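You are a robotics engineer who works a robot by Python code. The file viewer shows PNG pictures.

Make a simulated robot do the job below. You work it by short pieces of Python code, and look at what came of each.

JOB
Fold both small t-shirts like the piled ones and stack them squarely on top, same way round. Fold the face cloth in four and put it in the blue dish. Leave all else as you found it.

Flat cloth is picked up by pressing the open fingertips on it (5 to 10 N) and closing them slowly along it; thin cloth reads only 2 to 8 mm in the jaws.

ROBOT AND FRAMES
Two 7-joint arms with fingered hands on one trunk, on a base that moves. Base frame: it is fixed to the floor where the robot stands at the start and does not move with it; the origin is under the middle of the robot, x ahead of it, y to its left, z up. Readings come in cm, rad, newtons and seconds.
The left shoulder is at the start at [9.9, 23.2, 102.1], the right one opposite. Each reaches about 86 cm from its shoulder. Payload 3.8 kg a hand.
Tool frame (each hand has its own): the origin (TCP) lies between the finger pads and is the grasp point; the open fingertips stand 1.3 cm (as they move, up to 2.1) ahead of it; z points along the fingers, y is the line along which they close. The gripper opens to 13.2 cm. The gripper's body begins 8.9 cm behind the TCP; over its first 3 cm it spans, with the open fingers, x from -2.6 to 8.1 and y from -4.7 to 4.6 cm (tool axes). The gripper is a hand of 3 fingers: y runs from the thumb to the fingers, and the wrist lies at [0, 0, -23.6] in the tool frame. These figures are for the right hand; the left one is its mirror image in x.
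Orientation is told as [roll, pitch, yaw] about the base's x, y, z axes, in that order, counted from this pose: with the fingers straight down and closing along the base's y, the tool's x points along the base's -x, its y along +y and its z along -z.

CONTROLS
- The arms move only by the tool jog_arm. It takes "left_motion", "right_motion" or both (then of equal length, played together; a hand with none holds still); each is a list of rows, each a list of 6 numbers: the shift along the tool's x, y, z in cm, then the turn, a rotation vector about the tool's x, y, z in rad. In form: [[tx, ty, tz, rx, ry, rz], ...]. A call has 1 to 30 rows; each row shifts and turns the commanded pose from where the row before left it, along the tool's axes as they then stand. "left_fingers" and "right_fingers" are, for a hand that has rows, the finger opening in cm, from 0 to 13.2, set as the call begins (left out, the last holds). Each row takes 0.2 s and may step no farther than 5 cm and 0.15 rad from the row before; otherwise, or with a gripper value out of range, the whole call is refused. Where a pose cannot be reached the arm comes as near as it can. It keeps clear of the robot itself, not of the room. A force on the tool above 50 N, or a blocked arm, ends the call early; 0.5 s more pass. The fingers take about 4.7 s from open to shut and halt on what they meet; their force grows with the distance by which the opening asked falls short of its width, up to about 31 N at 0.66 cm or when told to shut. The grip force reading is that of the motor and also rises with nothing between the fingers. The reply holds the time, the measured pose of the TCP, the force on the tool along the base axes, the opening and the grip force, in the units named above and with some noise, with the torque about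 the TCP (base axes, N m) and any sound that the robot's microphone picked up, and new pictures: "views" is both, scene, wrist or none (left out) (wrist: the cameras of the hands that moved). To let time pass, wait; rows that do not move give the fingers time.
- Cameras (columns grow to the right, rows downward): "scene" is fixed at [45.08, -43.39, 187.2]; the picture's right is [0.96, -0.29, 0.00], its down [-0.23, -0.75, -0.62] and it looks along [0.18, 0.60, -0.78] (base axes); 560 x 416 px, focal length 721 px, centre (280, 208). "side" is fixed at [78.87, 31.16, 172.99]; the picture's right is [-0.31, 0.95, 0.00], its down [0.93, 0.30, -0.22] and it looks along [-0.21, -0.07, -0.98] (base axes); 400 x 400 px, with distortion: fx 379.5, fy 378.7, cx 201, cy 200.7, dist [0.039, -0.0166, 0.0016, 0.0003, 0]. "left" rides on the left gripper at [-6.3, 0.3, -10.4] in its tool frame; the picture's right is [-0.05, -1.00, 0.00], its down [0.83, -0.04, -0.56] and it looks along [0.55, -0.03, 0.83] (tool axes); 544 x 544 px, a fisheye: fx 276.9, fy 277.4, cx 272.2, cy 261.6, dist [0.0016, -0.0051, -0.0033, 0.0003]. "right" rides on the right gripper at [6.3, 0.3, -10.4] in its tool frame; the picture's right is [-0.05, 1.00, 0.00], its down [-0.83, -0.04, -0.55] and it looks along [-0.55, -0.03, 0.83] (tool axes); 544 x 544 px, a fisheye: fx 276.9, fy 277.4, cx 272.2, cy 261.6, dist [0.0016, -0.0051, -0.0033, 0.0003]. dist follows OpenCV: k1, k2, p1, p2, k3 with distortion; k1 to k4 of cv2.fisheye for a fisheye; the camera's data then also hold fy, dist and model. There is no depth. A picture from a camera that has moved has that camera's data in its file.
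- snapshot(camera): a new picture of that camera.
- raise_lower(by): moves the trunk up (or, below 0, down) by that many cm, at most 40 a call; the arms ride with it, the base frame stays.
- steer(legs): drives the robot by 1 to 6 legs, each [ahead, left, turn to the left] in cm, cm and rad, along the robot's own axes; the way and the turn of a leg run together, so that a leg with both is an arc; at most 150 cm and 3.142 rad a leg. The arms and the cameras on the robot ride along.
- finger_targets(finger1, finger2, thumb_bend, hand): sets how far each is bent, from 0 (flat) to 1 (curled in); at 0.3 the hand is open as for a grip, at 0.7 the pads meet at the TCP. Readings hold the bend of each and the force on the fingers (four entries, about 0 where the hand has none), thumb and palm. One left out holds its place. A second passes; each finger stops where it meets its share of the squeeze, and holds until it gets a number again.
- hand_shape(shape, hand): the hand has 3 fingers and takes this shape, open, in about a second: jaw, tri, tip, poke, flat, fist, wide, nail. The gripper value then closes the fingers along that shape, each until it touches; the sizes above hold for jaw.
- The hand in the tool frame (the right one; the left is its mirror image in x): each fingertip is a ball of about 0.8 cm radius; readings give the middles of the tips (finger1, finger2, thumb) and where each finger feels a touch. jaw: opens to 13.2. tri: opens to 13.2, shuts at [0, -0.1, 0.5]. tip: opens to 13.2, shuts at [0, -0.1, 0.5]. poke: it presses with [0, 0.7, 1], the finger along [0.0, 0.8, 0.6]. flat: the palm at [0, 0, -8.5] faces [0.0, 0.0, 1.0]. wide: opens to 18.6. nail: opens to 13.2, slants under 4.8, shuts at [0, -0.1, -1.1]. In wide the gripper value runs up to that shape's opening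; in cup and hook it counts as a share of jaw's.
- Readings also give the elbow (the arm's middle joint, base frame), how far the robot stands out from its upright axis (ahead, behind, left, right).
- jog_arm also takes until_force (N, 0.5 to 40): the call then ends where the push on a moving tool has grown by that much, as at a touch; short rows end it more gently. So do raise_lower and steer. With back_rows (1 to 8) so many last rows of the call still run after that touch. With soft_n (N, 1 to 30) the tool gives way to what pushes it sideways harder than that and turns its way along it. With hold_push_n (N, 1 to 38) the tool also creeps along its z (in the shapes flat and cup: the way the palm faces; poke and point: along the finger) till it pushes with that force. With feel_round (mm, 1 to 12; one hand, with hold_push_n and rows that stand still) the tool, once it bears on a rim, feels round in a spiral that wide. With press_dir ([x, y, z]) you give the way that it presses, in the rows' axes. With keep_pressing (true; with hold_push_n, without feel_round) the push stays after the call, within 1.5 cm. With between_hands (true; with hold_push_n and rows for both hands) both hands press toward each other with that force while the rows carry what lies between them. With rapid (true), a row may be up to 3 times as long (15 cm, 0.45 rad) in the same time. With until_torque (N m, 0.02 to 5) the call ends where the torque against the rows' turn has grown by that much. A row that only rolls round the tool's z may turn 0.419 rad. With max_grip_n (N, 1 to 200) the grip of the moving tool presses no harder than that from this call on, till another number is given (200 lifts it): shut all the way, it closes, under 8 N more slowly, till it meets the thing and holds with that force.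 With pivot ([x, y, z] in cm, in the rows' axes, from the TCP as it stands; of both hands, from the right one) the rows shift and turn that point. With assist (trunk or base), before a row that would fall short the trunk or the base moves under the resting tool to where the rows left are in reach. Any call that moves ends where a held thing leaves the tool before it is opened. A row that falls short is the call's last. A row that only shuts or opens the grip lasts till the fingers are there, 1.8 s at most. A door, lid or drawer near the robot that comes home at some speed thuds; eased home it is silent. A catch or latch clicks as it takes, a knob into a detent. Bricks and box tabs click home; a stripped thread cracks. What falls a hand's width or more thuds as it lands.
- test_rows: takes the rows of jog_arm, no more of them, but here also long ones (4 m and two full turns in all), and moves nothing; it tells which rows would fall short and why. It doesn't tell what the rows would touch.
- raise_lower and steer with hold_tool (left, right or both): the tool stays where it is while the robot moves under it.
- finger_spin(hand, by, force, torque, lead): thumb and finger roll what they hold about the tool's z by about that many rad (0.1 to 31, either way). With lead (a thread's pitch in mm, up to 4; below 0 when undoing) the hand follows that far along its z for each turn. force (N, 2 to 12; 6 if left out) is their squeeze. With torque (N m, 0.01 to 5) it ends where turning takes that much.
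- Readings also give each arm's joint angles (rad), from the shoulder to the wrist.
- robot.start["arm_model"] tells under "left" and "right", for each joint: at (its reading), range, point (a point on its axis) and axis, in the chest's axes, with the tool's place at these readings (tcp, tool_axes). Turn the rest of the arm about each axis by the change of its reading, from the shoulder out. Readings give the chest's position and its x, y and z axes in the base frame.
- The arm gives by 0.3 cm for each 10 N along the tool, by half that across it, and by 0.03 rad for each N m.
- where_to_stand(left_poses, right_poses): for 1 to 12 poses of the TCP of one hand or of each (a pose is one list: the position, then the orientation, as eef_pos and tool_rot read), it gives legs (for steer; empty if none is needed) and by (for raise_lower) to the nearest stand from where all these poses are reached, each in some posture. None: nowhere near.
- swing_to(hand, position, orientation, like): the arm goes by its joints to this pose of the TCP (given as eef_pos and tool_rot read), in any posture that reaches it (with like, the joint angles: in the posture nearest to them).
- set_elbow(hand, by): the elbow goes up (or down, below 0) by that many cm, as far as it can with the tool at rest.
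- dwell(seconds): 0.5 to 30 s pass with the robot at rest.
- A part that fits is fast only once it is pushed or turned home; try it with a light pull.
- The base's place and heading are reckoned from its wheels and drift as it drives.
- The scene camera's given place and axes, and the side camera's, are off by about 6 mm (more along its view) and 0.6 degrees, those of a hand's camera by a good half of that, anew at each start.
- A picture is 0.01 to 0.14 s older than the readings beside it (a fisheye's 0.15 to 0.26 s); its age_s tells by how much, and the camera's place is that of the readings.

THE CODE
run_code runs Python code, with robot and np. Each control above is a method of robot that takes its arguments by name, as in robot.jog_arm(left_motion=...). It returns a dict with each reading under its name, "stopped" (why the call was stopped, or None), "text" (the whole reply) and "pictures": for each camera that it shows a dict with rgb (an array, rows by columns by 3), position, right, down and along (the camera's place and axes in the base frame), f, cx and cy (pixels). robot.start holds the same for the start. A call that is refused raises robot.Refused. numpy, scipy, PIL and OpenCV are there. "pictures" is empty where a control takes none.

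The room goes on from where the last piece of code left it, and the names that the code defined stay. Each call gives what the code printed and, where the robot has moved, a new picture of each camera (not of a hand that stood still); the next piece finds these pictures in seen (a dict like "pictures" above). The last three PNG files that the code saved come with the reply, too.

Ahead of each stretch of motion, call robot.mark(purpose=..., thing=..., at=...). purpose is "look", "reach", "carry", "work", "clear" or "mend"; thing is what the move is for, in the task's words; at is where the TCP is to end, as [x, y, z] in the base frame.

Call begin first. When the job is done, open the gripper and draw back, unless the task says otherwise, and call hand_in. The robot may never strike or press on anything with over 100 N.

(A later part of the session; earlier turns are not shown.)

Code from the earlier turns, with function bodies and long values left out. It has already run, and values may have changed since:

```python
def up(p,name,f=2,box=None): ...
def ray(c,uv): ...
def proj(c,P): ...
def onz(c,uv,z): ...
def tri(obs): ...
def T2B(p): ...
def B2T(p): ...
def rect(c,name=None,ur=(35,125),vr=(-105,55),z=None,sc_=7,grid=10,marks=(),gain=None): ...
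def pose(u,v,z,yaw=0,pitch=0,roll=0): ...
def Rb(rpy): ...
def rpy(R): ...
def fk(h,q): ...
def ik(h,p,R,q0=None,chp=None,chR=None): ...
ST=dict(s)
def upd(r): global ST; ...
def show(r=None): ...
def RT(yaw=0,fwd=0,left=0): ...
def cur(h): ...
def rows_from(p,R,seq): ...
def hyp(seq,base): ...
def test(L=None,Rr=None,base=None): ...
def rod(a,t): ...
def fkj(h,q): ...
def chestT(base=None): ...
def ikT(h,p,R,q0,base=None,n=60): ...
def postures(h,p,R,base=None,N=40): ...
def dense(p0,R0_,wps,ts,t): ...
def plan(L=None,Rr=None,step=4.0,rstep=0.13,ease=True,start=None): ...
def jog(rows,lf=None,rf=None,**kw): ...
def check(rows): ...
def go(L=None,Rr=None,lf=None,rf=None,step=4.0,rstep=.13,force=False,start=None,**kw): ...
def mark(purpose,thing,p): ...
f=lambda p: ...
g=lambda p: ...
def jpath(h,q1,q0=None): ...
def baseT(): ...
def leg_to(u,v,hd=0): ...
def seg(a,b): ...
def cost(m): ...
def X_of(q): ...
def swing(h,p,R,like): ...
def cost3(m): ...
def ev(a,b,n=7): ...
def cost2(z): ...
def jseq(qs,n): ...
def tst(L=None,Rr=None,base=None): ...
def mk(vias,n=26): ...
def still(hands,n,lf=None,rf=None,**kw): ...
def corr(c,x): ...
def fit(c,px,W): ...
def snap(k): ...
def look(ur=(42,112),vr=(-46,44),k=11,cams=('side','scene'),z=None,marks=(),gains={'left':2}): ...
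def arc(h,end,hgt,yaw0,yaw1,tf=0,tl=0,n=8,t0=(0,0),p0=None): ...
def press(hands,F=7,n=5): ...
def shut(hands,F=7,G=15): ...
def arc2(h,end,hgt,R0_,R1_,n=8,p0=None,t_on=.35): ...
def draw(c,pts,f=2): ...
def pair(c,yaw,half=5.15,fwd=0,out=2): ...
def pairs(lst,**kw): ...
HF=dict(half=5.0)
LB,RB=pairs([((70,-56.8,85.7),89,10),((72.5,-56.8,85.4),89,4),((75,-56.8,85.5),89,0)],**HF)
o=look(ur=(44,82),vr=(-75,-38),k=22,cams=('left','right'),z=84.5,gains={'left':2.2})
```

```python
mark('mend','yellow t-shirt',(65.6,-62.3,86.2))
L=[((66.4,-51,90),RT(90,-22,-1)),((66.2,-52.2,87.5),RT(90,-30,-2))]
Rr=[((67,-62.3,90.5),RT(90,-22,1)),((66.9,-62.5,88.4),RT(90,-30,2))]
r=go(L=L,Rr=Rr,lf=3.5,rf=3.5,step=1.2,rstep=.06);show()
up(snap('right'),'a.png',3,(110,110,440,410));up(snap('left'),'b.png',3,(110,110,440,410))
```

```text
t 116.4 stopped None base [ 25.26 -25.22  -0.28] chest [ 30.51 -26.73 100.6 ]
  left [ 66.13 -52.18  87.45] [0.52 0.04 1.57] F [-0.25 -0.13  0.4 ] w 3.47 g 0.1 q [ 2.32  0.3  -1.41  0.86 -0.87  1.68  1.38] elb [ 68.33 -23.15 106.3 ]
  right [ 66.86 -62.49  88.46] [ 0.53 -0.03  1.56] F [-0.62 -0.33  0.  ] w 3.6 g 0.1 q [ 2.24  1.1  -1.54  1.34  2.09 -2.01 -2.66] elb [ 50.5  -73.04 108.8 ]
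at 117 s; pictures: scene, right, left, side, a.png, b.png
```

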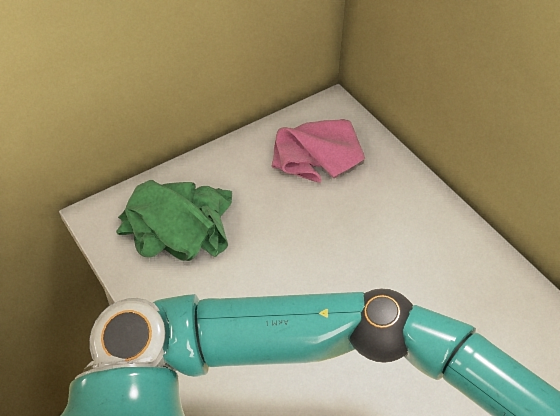

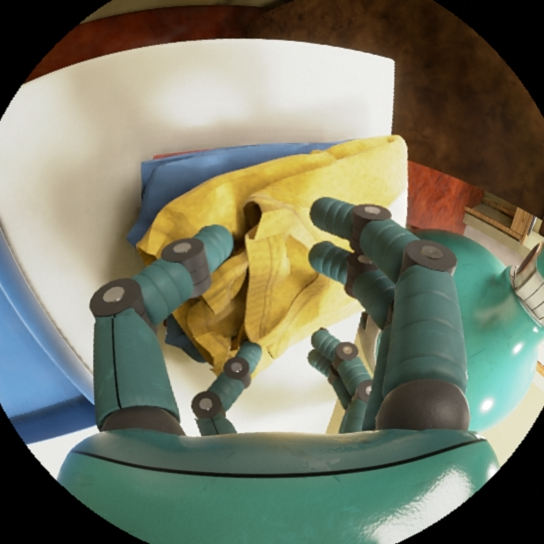

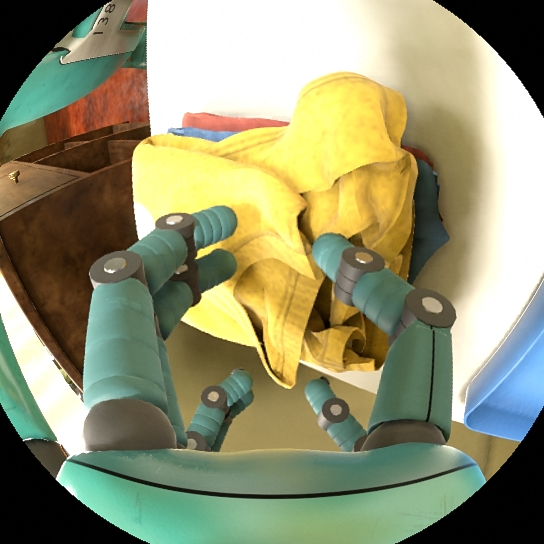

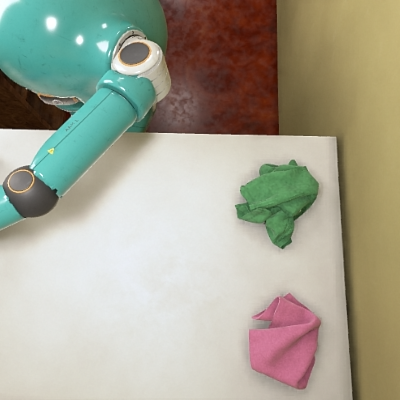

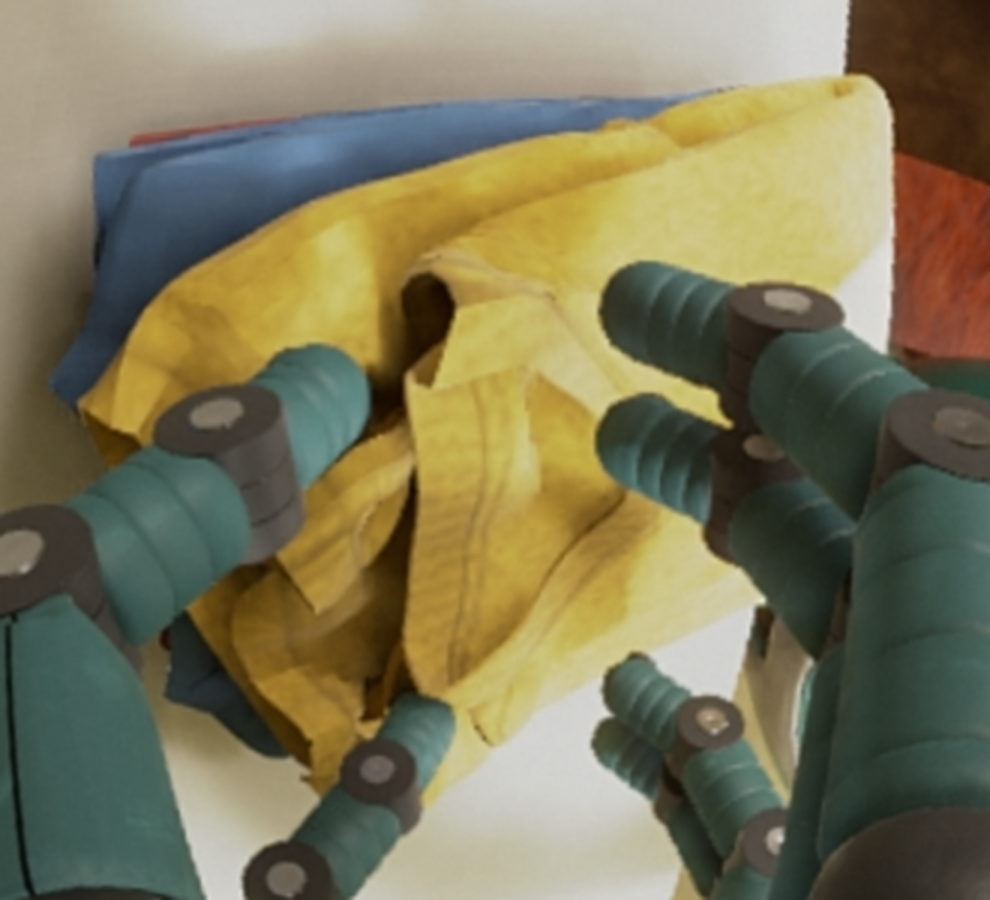

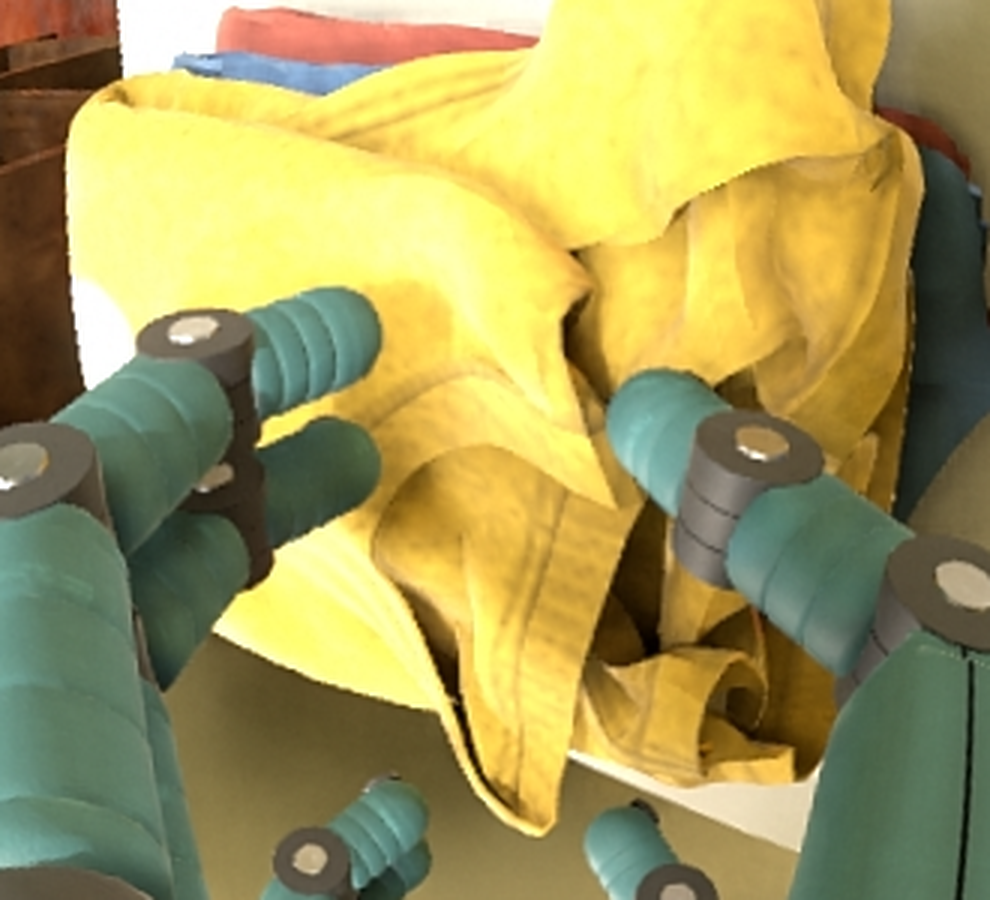

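```python
L=[((66.1,-52.2,86.2),RT(90,-30,-2)),((65.0,-52.2,85.7),RT(90,-30,-2))]
Rr=[((66.9,-62.8,87.0),RT(90,-30,2)),((65.8,-62.8,86.4),RT(90,-30,2))]
r=go(L=L,Rr=Rr,step=.8);show()
r=still(['left','right'],3,lf=0,rf=0,max_grip_n=15);show();print(ST['left_fingertips'],ST['right_fingertips'])
up(snap('right'),'a.png',3,(110,110,440,410));up(snap('left'),'b.png',3,(110,110,440,410))
```

```text
t 117.9 stopped None base [ 25.27 -25.23  -0.28] chest [ 30.51 -26.75 100.6 ]
  left [ 65.06 -52.19  85.71] [0.53 0.03 1.59] F [ 0.27 -0.5   0.4 ] w 3.49 g 0.0 q [ 2.29  0.32 -1.41  0.94 -0.88  1.63  1.42] elb [ 68.8  -22.57 105.49]
  right [ 65.81 -62.8   86.31] [ 0.53 -0.03  1.56] F [-0.24 -0.45 -0.2 ] w 3.6 g 0.2 q [ 2.2   1.14 -1.53  1.41  2.08 -1.96 -2.64] elb [ 49.71 -74.04 107.91]
t 120.6 stopped None base [ 25.27 -25.23  -0.28] chest [ 30.51 -26.75 100.6 ]
  left [ 65.04 -52.19  85.72] [0.53 0.03 1.58] F [-0.08 -0.6   0.9 ] w 0.0 g 14.6 q [ 2.29  0.32 -1.41  0.94 -0.88  1.63  1.42] elb [ 68.8  -22.57 105.49]
  right [ 65.82 -62.8   86.33] [ 0.53 -0.03  1.56] F [-0.34 -0.42  0.1 ] w 0.0 g 14.6 q [ 2.2   1.14 -1.53  1.41  2.08 -1.96 -2.64] elb [ 49.71 -74.04 107.91]
[[-1.18, 0.61, 0.71], [1.23, 0.44, 0.62], [0.01, -0.71, 0.55]] [[1.2, 0.55, 0.61], [-1.2, 0.48, 0.61], [-0.02, -0.81, 0.46]]
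at 121 s; pictures: scene, right, left, side, a.png, b.png
```

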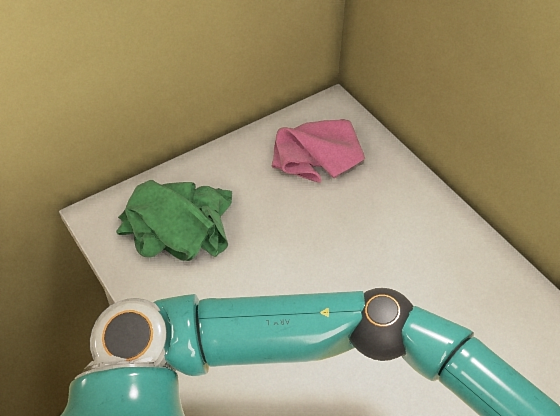

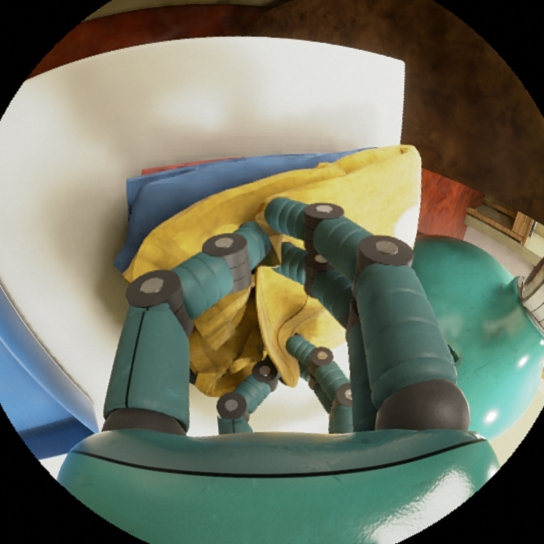

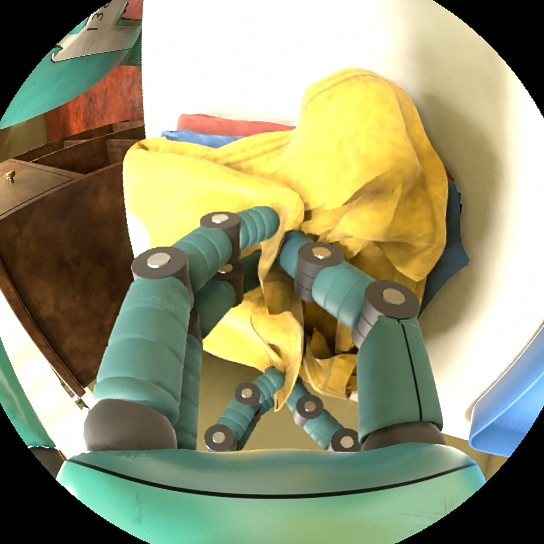

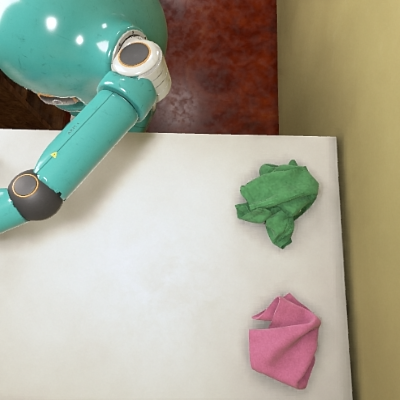

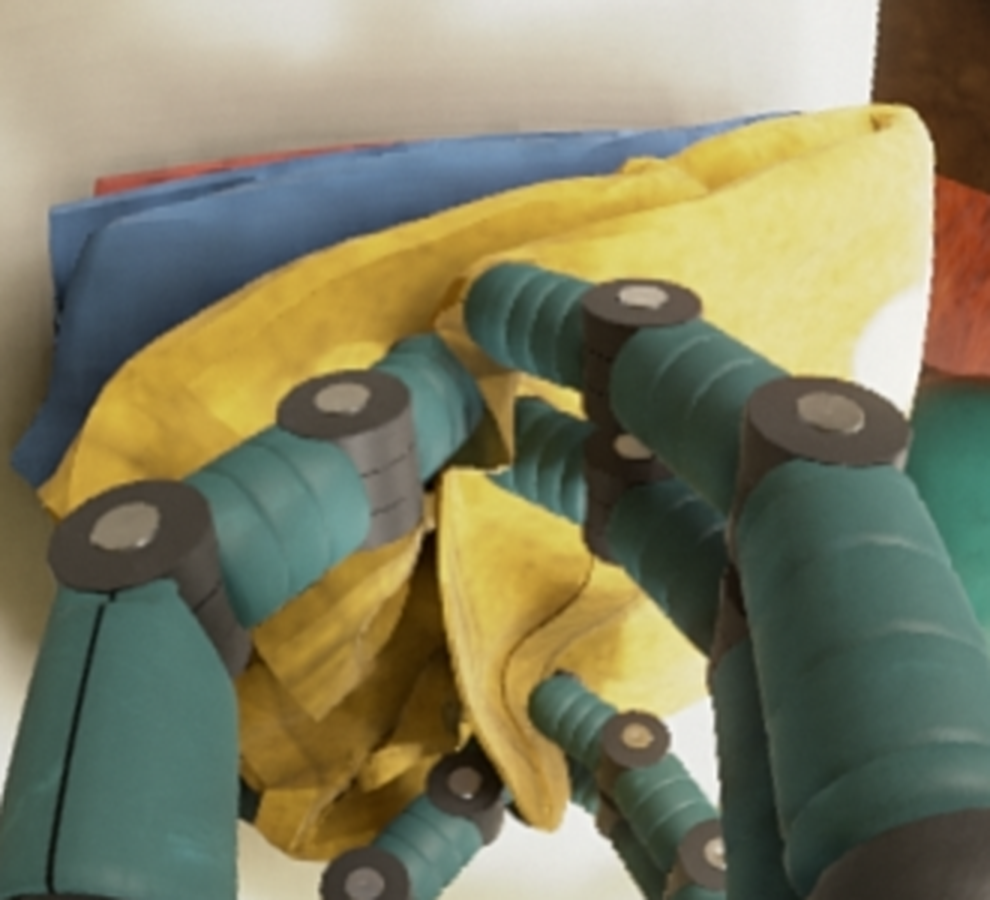

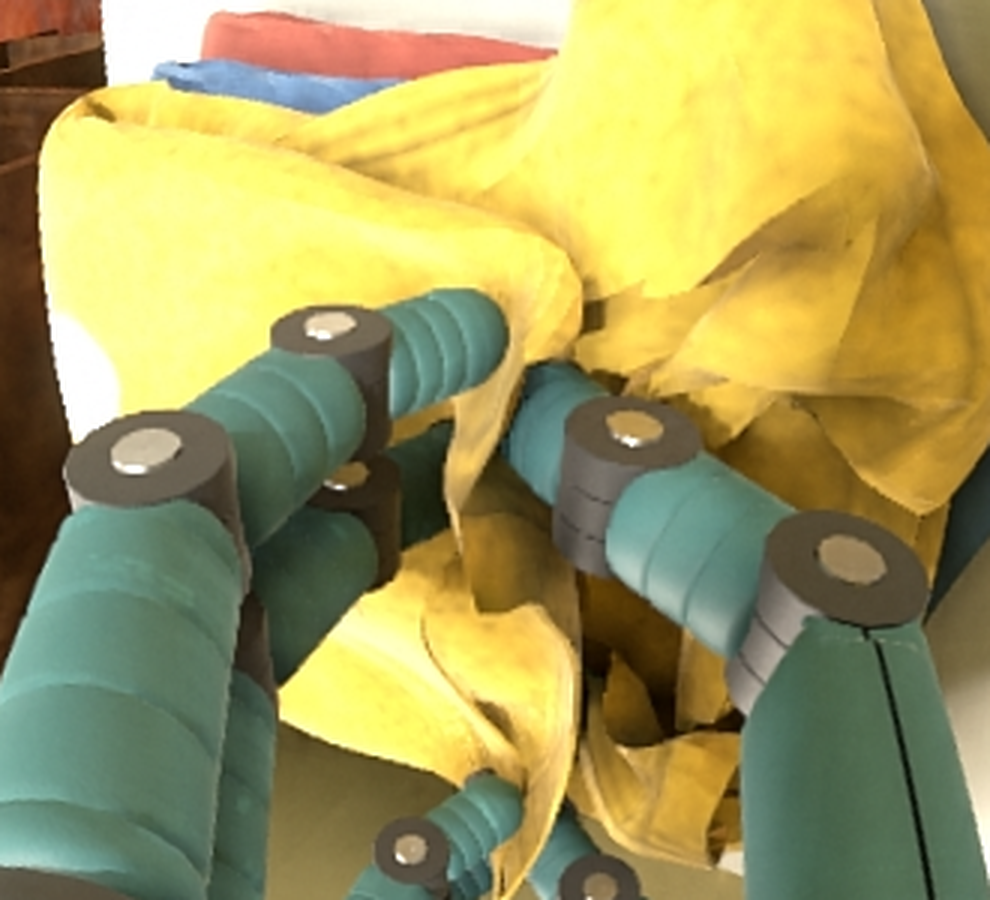

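```python
HF=dict(half=5.3)
up_=[((62,-57.4,93),90,15),((56,-57.2,102),90,-5),((60,-57,112),90,-25),((67,-56,122),88,-45),((68,-52,129),85,-58)]
LU,RU=pairs(up_,**HF);print(tst(LU,RU))
r=go(L=LU[:2],Rr=RU[:2],step=2.2);show()
up(snap('right'),'a.png',2,(20,20,520,440));up(snap('left'),'b.png',2,(20,20,520,440))
```

```text
['left hand would fall short: row 5 (row 5: joint 1, 6 at its end (1 is at the shoulder); short by 8.0 cm and 0.227 rad; the last pose is in reach with the trunk moved by 5.0 cm; with assist t']
t 123.8 stopped None base [ 25.29 -25.22  -0.28] chest [ 30.53 -26.74 100.62]
  left [ 55.88 -51.96 101.92] [-0.09  0.03  1.57] F [-0.02 -0.41 -0.2 ] w 0.0 g 15.0 q [ 2.82  0.34 -1.39  1.32 -1.01  1.63  1.89] elb [ 60.93 -22.38 121.71]
  right [ 56.04 -62.49 101.96] [-0.09 -0.04  1.57] F [-0.07  0.12 -0.4 ] w 0.0 g 15.3 q [ 2.53  1.7  -1.27  2.06  2.14 -1.84 -2.4 ] elb [ 32.47 -80.25 113.5 ]
at 125 s; pictures: scene, right, left, side, a.png, b.png
```

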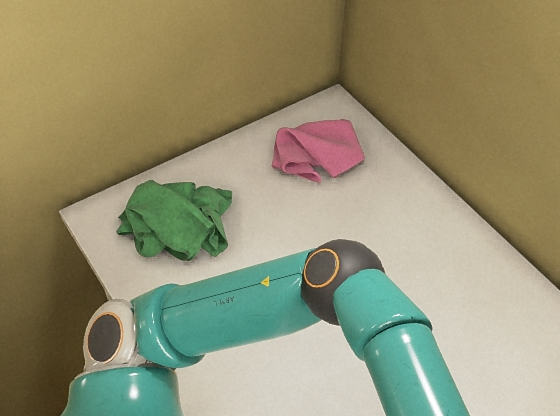

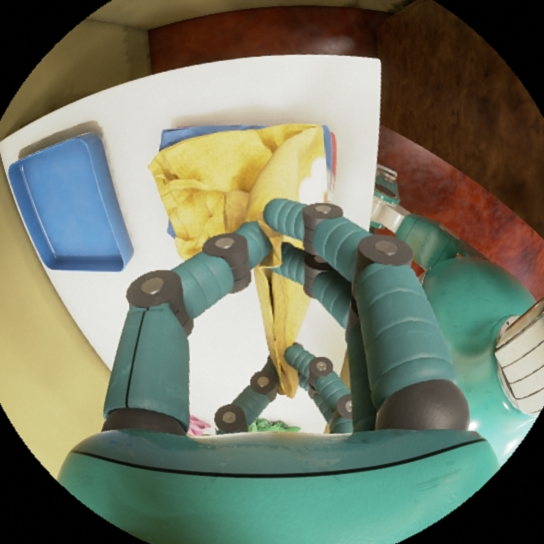

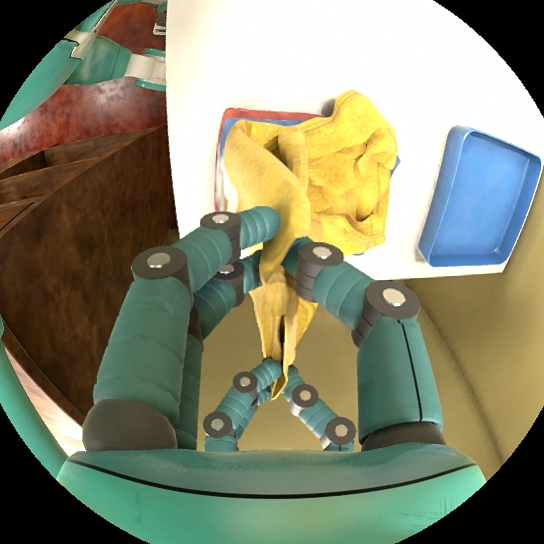

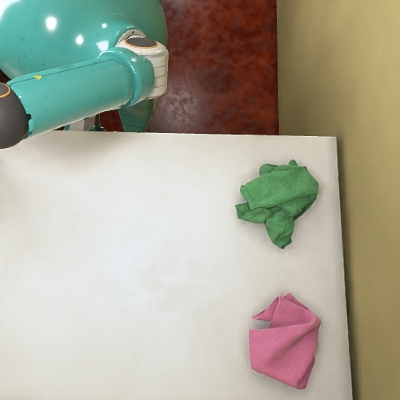

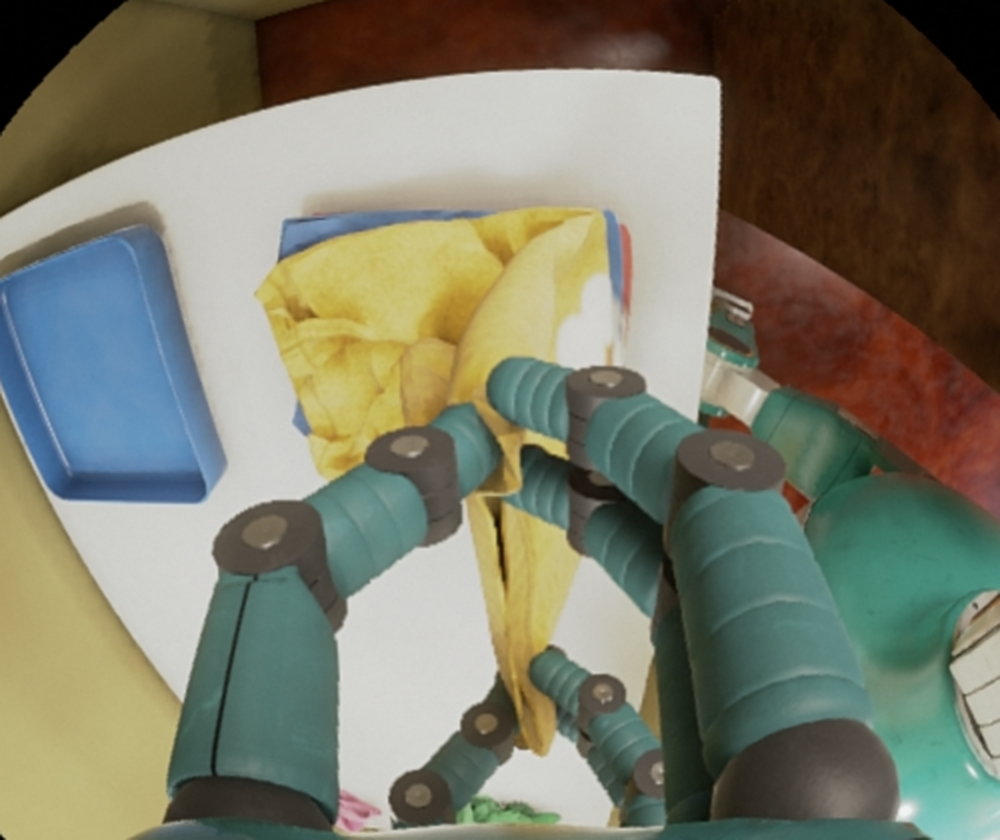

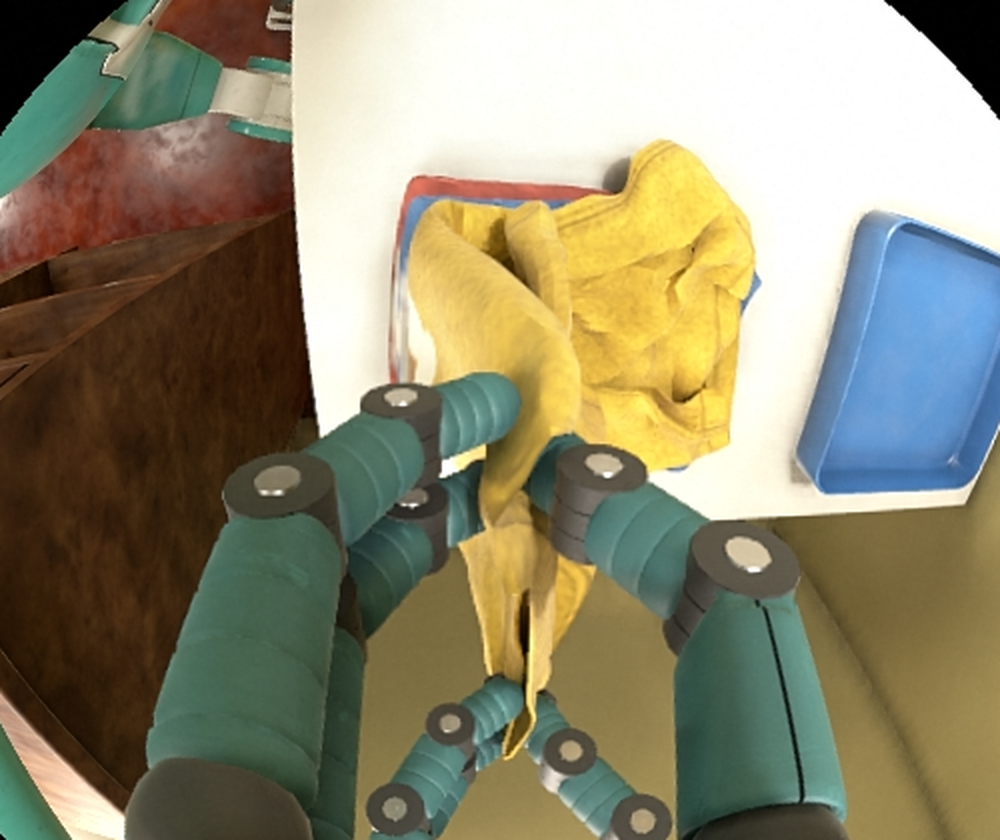

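```python
for f1,f2,f3,ya in((-25,-50,-70,80),(-30,-60,-80,78),(-35,-65,-85,75)):
    LU,RU=pairs([((60,-57,112),88,f1),((67,-56,122),84,f2),((70,-52,130),ya,f3)],**HF);t=tst(LU,RU);print(t)
    if t==['every row is in reach']:break
mark('carry','yellow t-shirt',(70,-57,130))
r=go(L=LU,Rr=RU,step=2.8);show()
```

```text
['every row is in reach']
t 129.1 stopped None base [ 25.26 -25.22  -0.28] chest [ 30.5  -26.74 100.63]
  left [ 70.88 -46.77 130.13] [-1.23  0.03  1.38] F [ 0.26 -0.18 -1.5 ] w 0.0 g 15.1 q [ 2.96  0.52 -1.18  1.38 -2.06  1.9   1.37] elb [ 59.35 -16.49 126.91]
  right [ 68.96 -57.35 130.02] [-1.23 -0.04  1.42] F [ 0.27  0.55 -1.  ] w 0.0 g 14.9 q [ 2.69  1.39 -0.9   1.92  1.35 -1.66 -2.15] elb [ 39.05 -75.74 119.01]
at 129 s; pictures: scene, right, left, side
```

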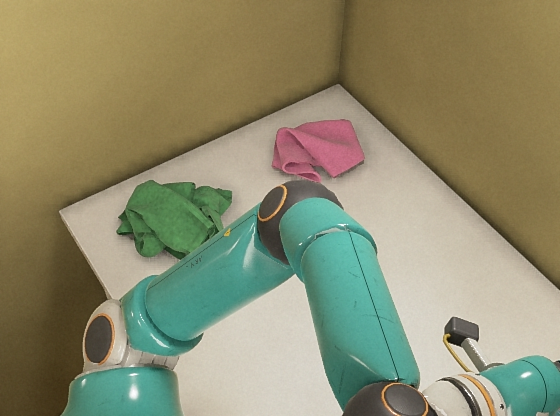

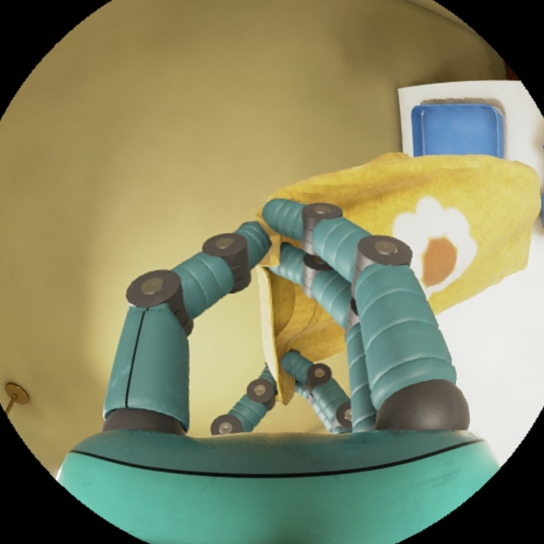

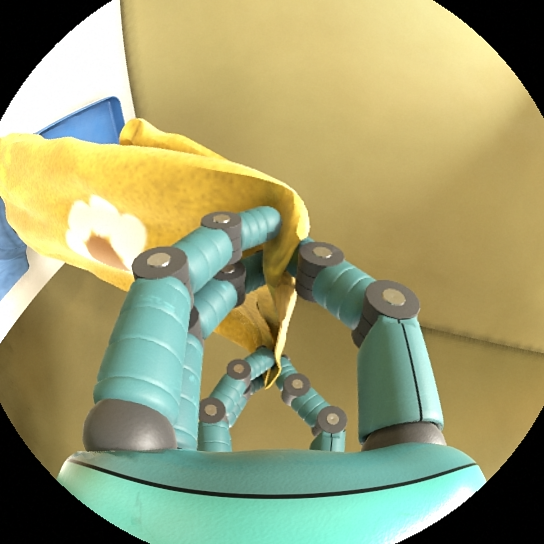

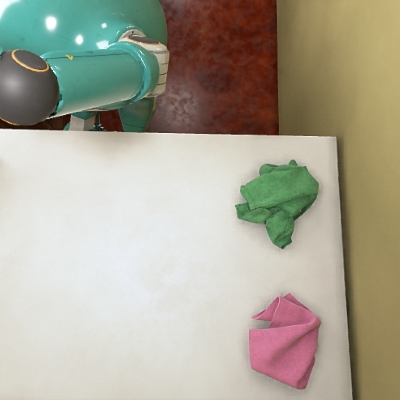

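```python
mark('carry','yellow t-shirt',(70,-24,130))
r=upd(robot.steer(legs=[leg_to(20,-8,0)]));show()
up(snap('side'),'a.png',4,(0,90,240,330));up(snap('scene'),'b.png',3,(230,120,560,416))
```

```text
t 131.7 stopped None base [20.23 -8.18  0.  ] chest [ 25.69  -8.16 100.65]
  left [ 70.06 -16.06 130.1 ] [-1.23  0.03  1.66] F [ 0.65  0.43 -1.6 ] w 0.0 g 14.8 q [ 2.96  0.52 -1.18  1.38 -2.06  1.9   1.38] elb [ 50.52   9.67 126.91]
  right [ 71.2  -26.67 130.13] [-1.23 -0.03  1.7 ] F [-0.15  0.88 -1.1 ] w 0.0 g 15.3 q [ 2.69  1.39 -0.9   1.91  1.35 -1.66 -2.15] elb [ 47.6  -52.84 119.  ]
at 132 s; pictures: scene, right, left, side, a.png, b.png
```

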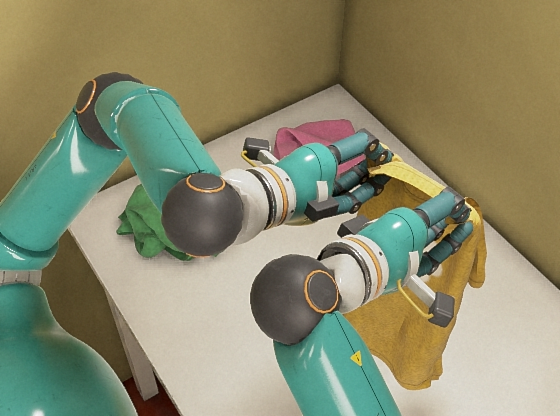

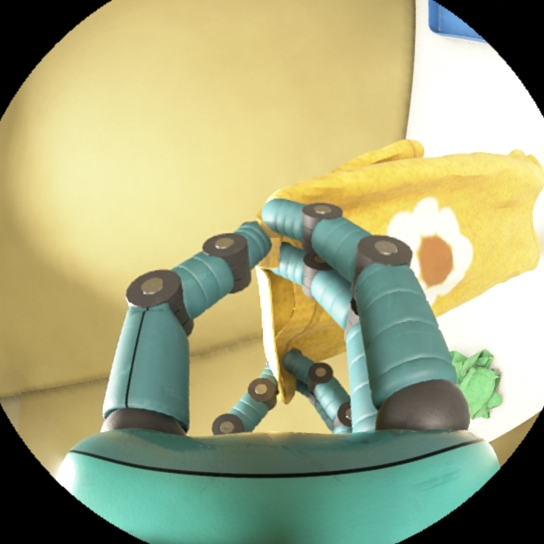

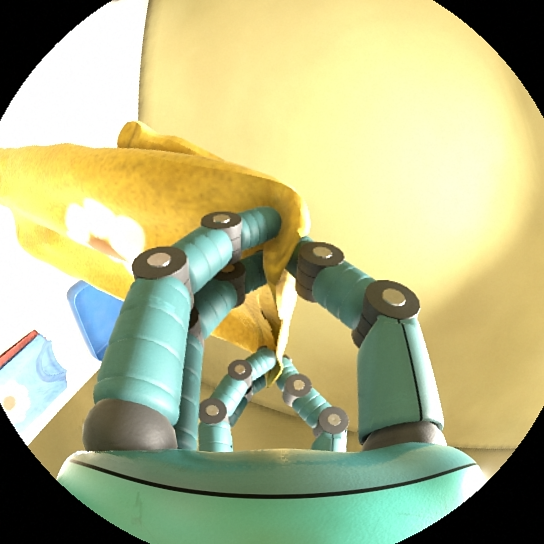

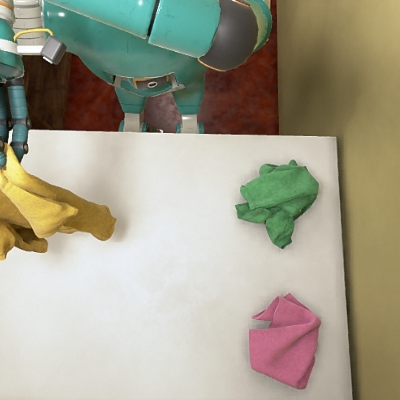

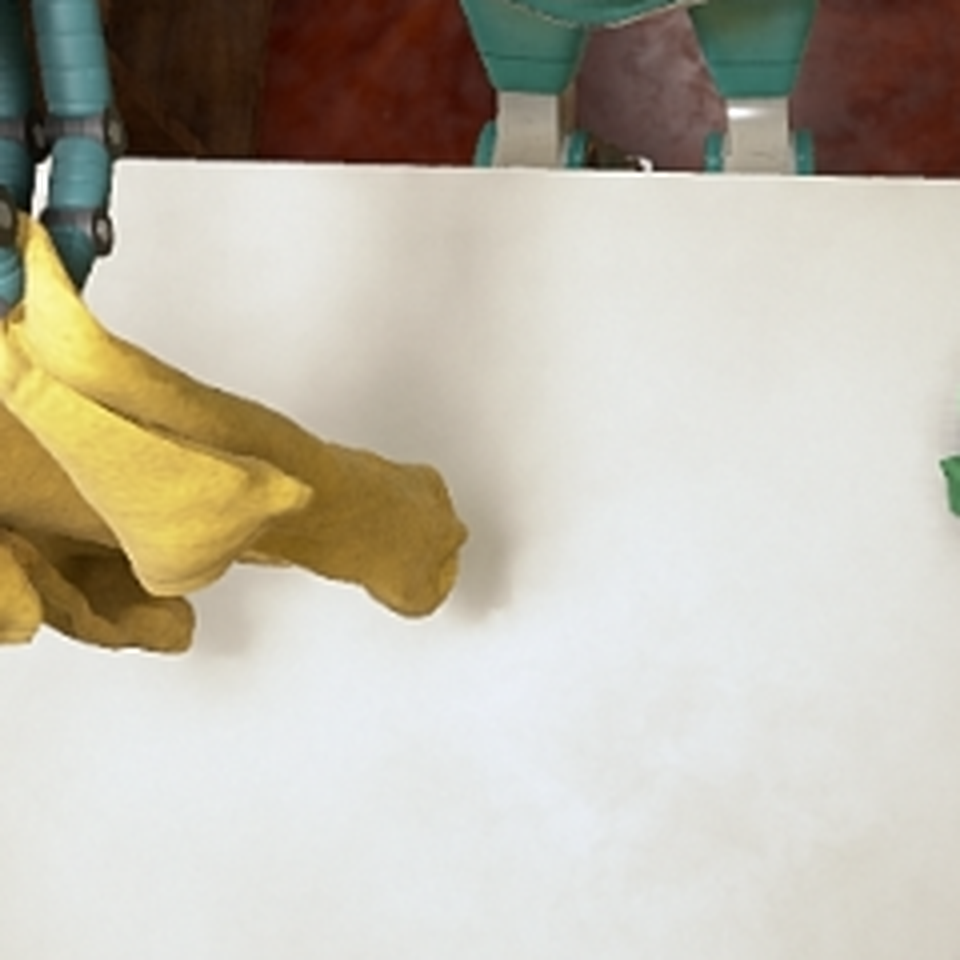

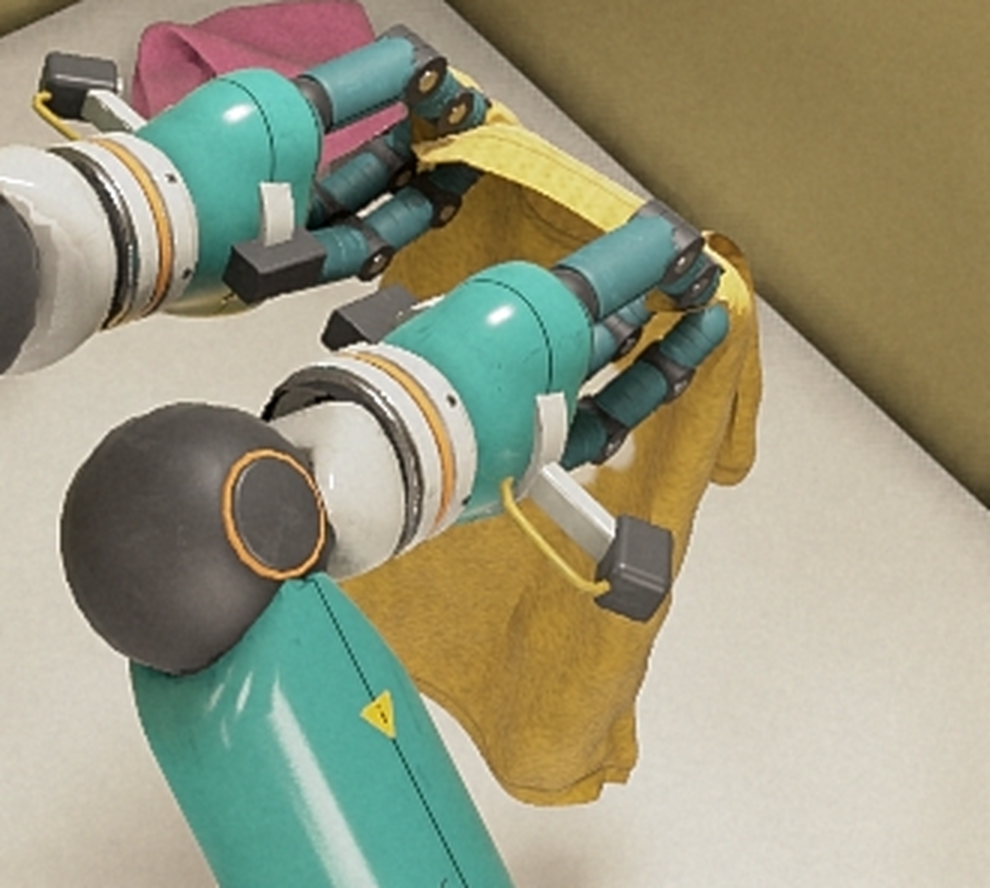

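```python
lay=[((78,-17,130),92,-72),((92,-14,127),90,-72),((82,-14,117),90,-60),((68,-14,104),90,-40),((54,-14,92),90,-18),((42,-14,82),90,0)]
LU,RU=pairs(lay,**HF)
for base in((12,-14,0),(10,-14,0),(8,-14,0)): print(base,tst(LU,RU,base))
```

```text
(12, -14, 0) ['every row is in reach']
(10, -14, 0) ['every row is in reach']
(8, -14, 0) ['left hand would fall short: row 2 (row 2: the arm is stretched; short by 1.3 cm and 0.0 rad; another posture of the arm reaches the last pose; with assist the robot looks for a place from wh', 'right hand would fall short: row 2 (row 2: the arm is stretched; short by 1.1 cm and 0.0 rad; another posture of the arm reaches the last pose; with assist the robot looks for a place from w']
at 134 s; pictures: scene, side
```

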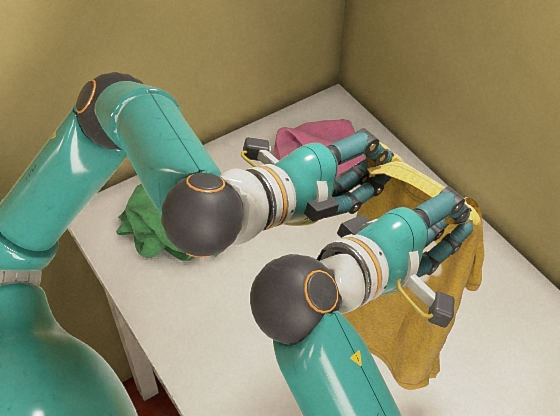

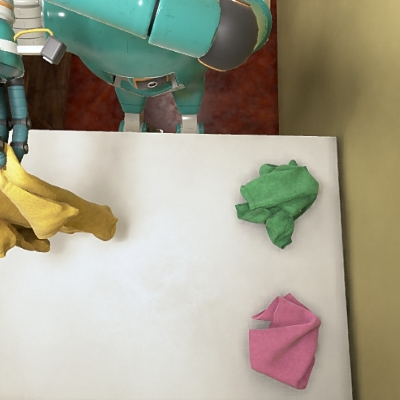

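```python
mark('mend','yellow t-shirt',(46,-19.3,85))
r=upd(robot.steer(legs=[leg_to(12,-14,0)]))
LU,RU=pairs(lay[:-1]+[((47,-14,85),90,-6)],**HF)
r=go(L=LU,Rr=RU,step=3.6);show()
o=look(ur=(35,105),vr=(-45,20),cams=('side','scene'));
```

```text
t 143.3 stopped None base [ 12.06 -13.79  -0.  ] chest [ 17.52 -13.8  100.58]
  left [46.95 -8.78 84.95] [-0.11  0.04  1.57] F [ 0.43 -0.65 -0.6 ] w 0.0 g 14.8 q [ 2.16  0.94 -1.16  2.36 -1.43  1.6   1.92] elb [ 52.04  21.02 106.69]
  right [ 47.   -19.25  84.98] [-0.1  -0.04  1.58] F [-0.16  0.15 -0.3 ] w 0.0 g 14.9 q [ 2.15  0.95 -1.16  2.37  1.71 -1.61 -1.23] elb [ 51.89 -49.01 106.61]
at 144 s; pictures: scene, right, left, side, a.png, b.png
```

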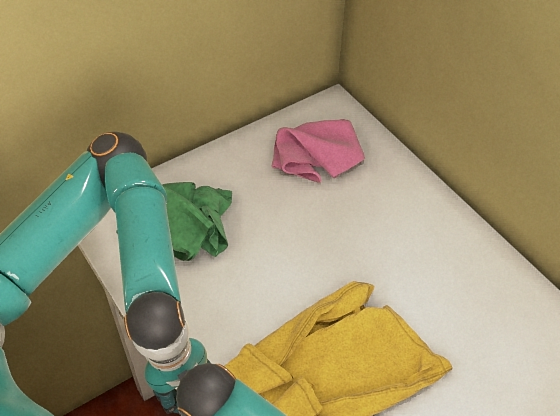

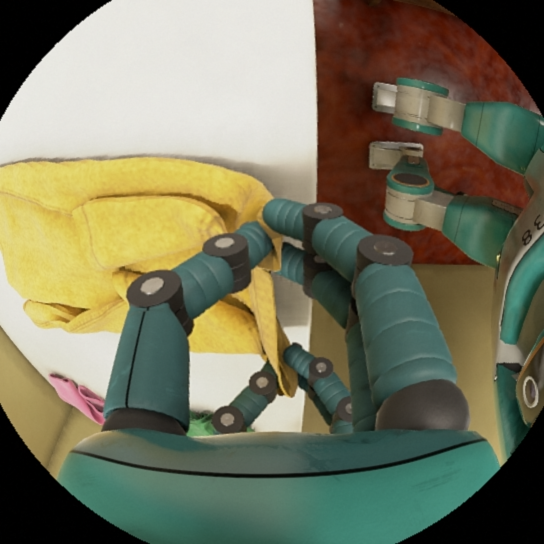

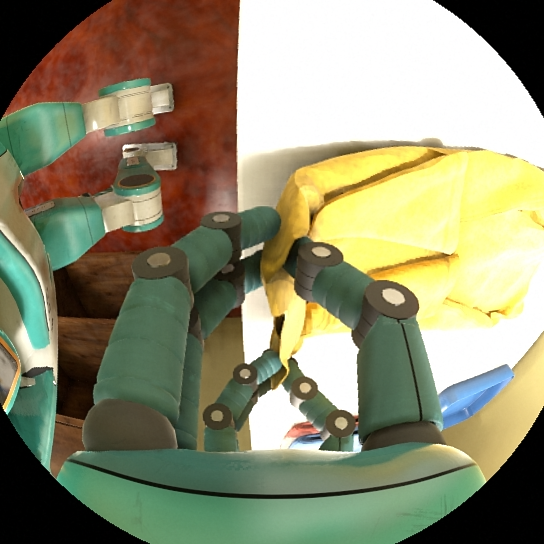

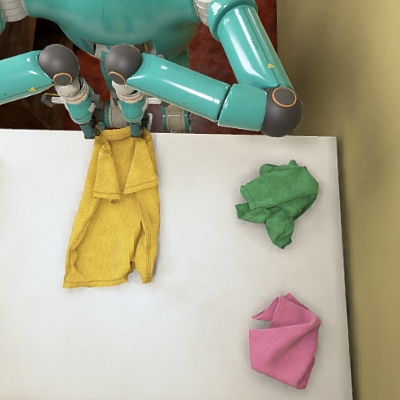

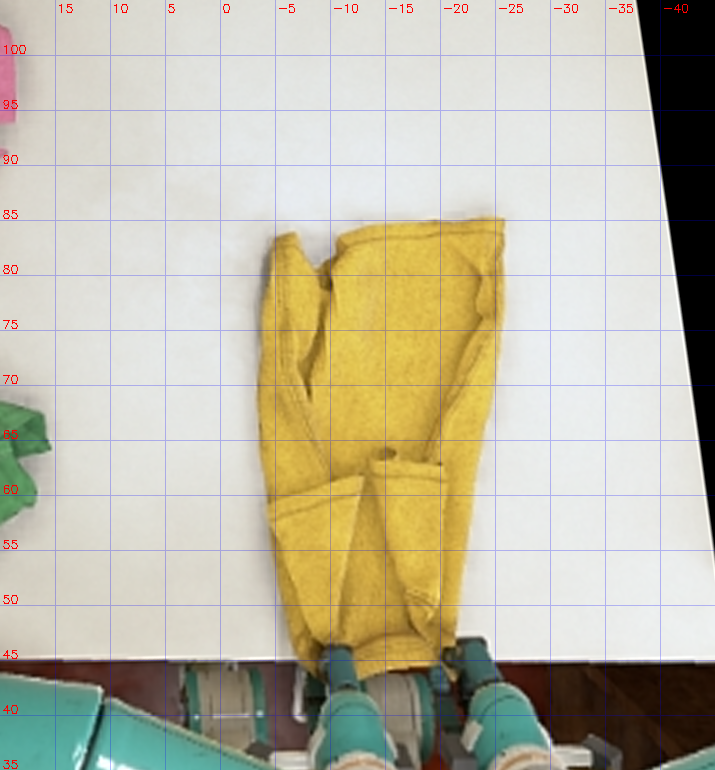

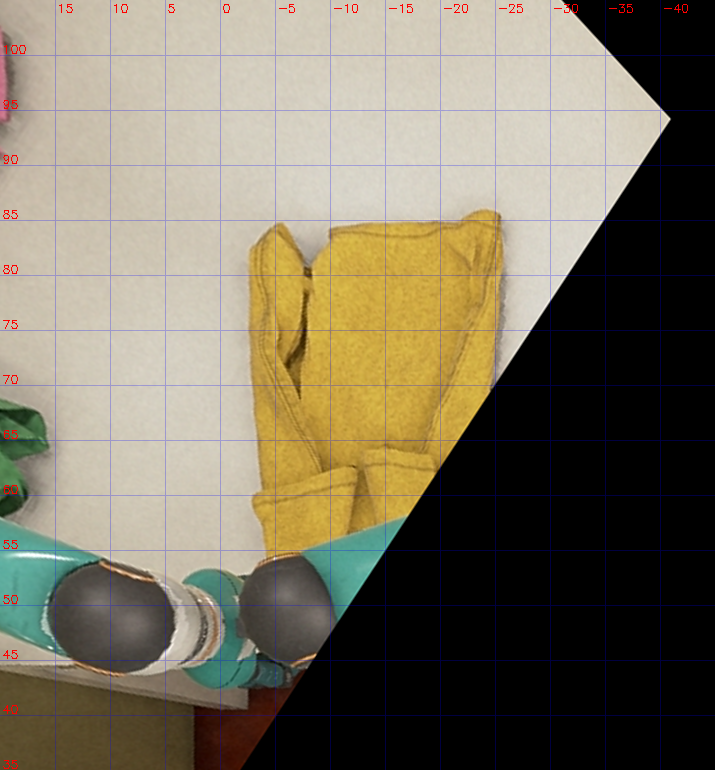

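```python
LU,RU=pairs([((43.0,-14,81.2),90,0)],**HF)
r=go(L=LU,Rr=RU,step=1.6)
mark('clear','yellow t-shirt',(70,-24,92))
r=still(['left','right'],1,lf=3,rf=3)
r=go(L=[((42,-8.5,84),RT(90)),((52,-6,91),RT(90,5)),((76,-3,91),RT(90,5))],Rr=[((42,-19.5,84),RT(90)),((52,-22,91),RT(90,5)),((76,-25,91),RT(90,5))],step=4);show()
o=look(ur=(55,95),vr=(-35,8),k=20,cams=('left','right','side'),z=79.3,gains={'left':2.5});
```

```text
t 149.2 stopped None base [ 12.05 -13.8   -0.  ] chest [ 17.51 -13.8  100.58]
  left [76.06 -3.03 90.9 ] [-0.08 -0.01  1.56] F [ 0.04 -0.22 -0.4 ] w 3.01 g 0.1 q [ 2.2   0.81 -1.18  1.17 -1.55  1.76  0.85] elb [ 53.21  16.9  107.09]
  right [ 75.93 -25.1   90.96] [-0.08 -0.    1.57] F [-0.21 -0.35  0.  ] w 3.12 g 0.0 q [ 2.2   0.83 -1.18  1.19  1.59 -1.76 -2.29] elb [ 53.04 -45.18 107.19]
at 149 s; pictures: scene, right, left, side, a.png, b.png, c.png
```

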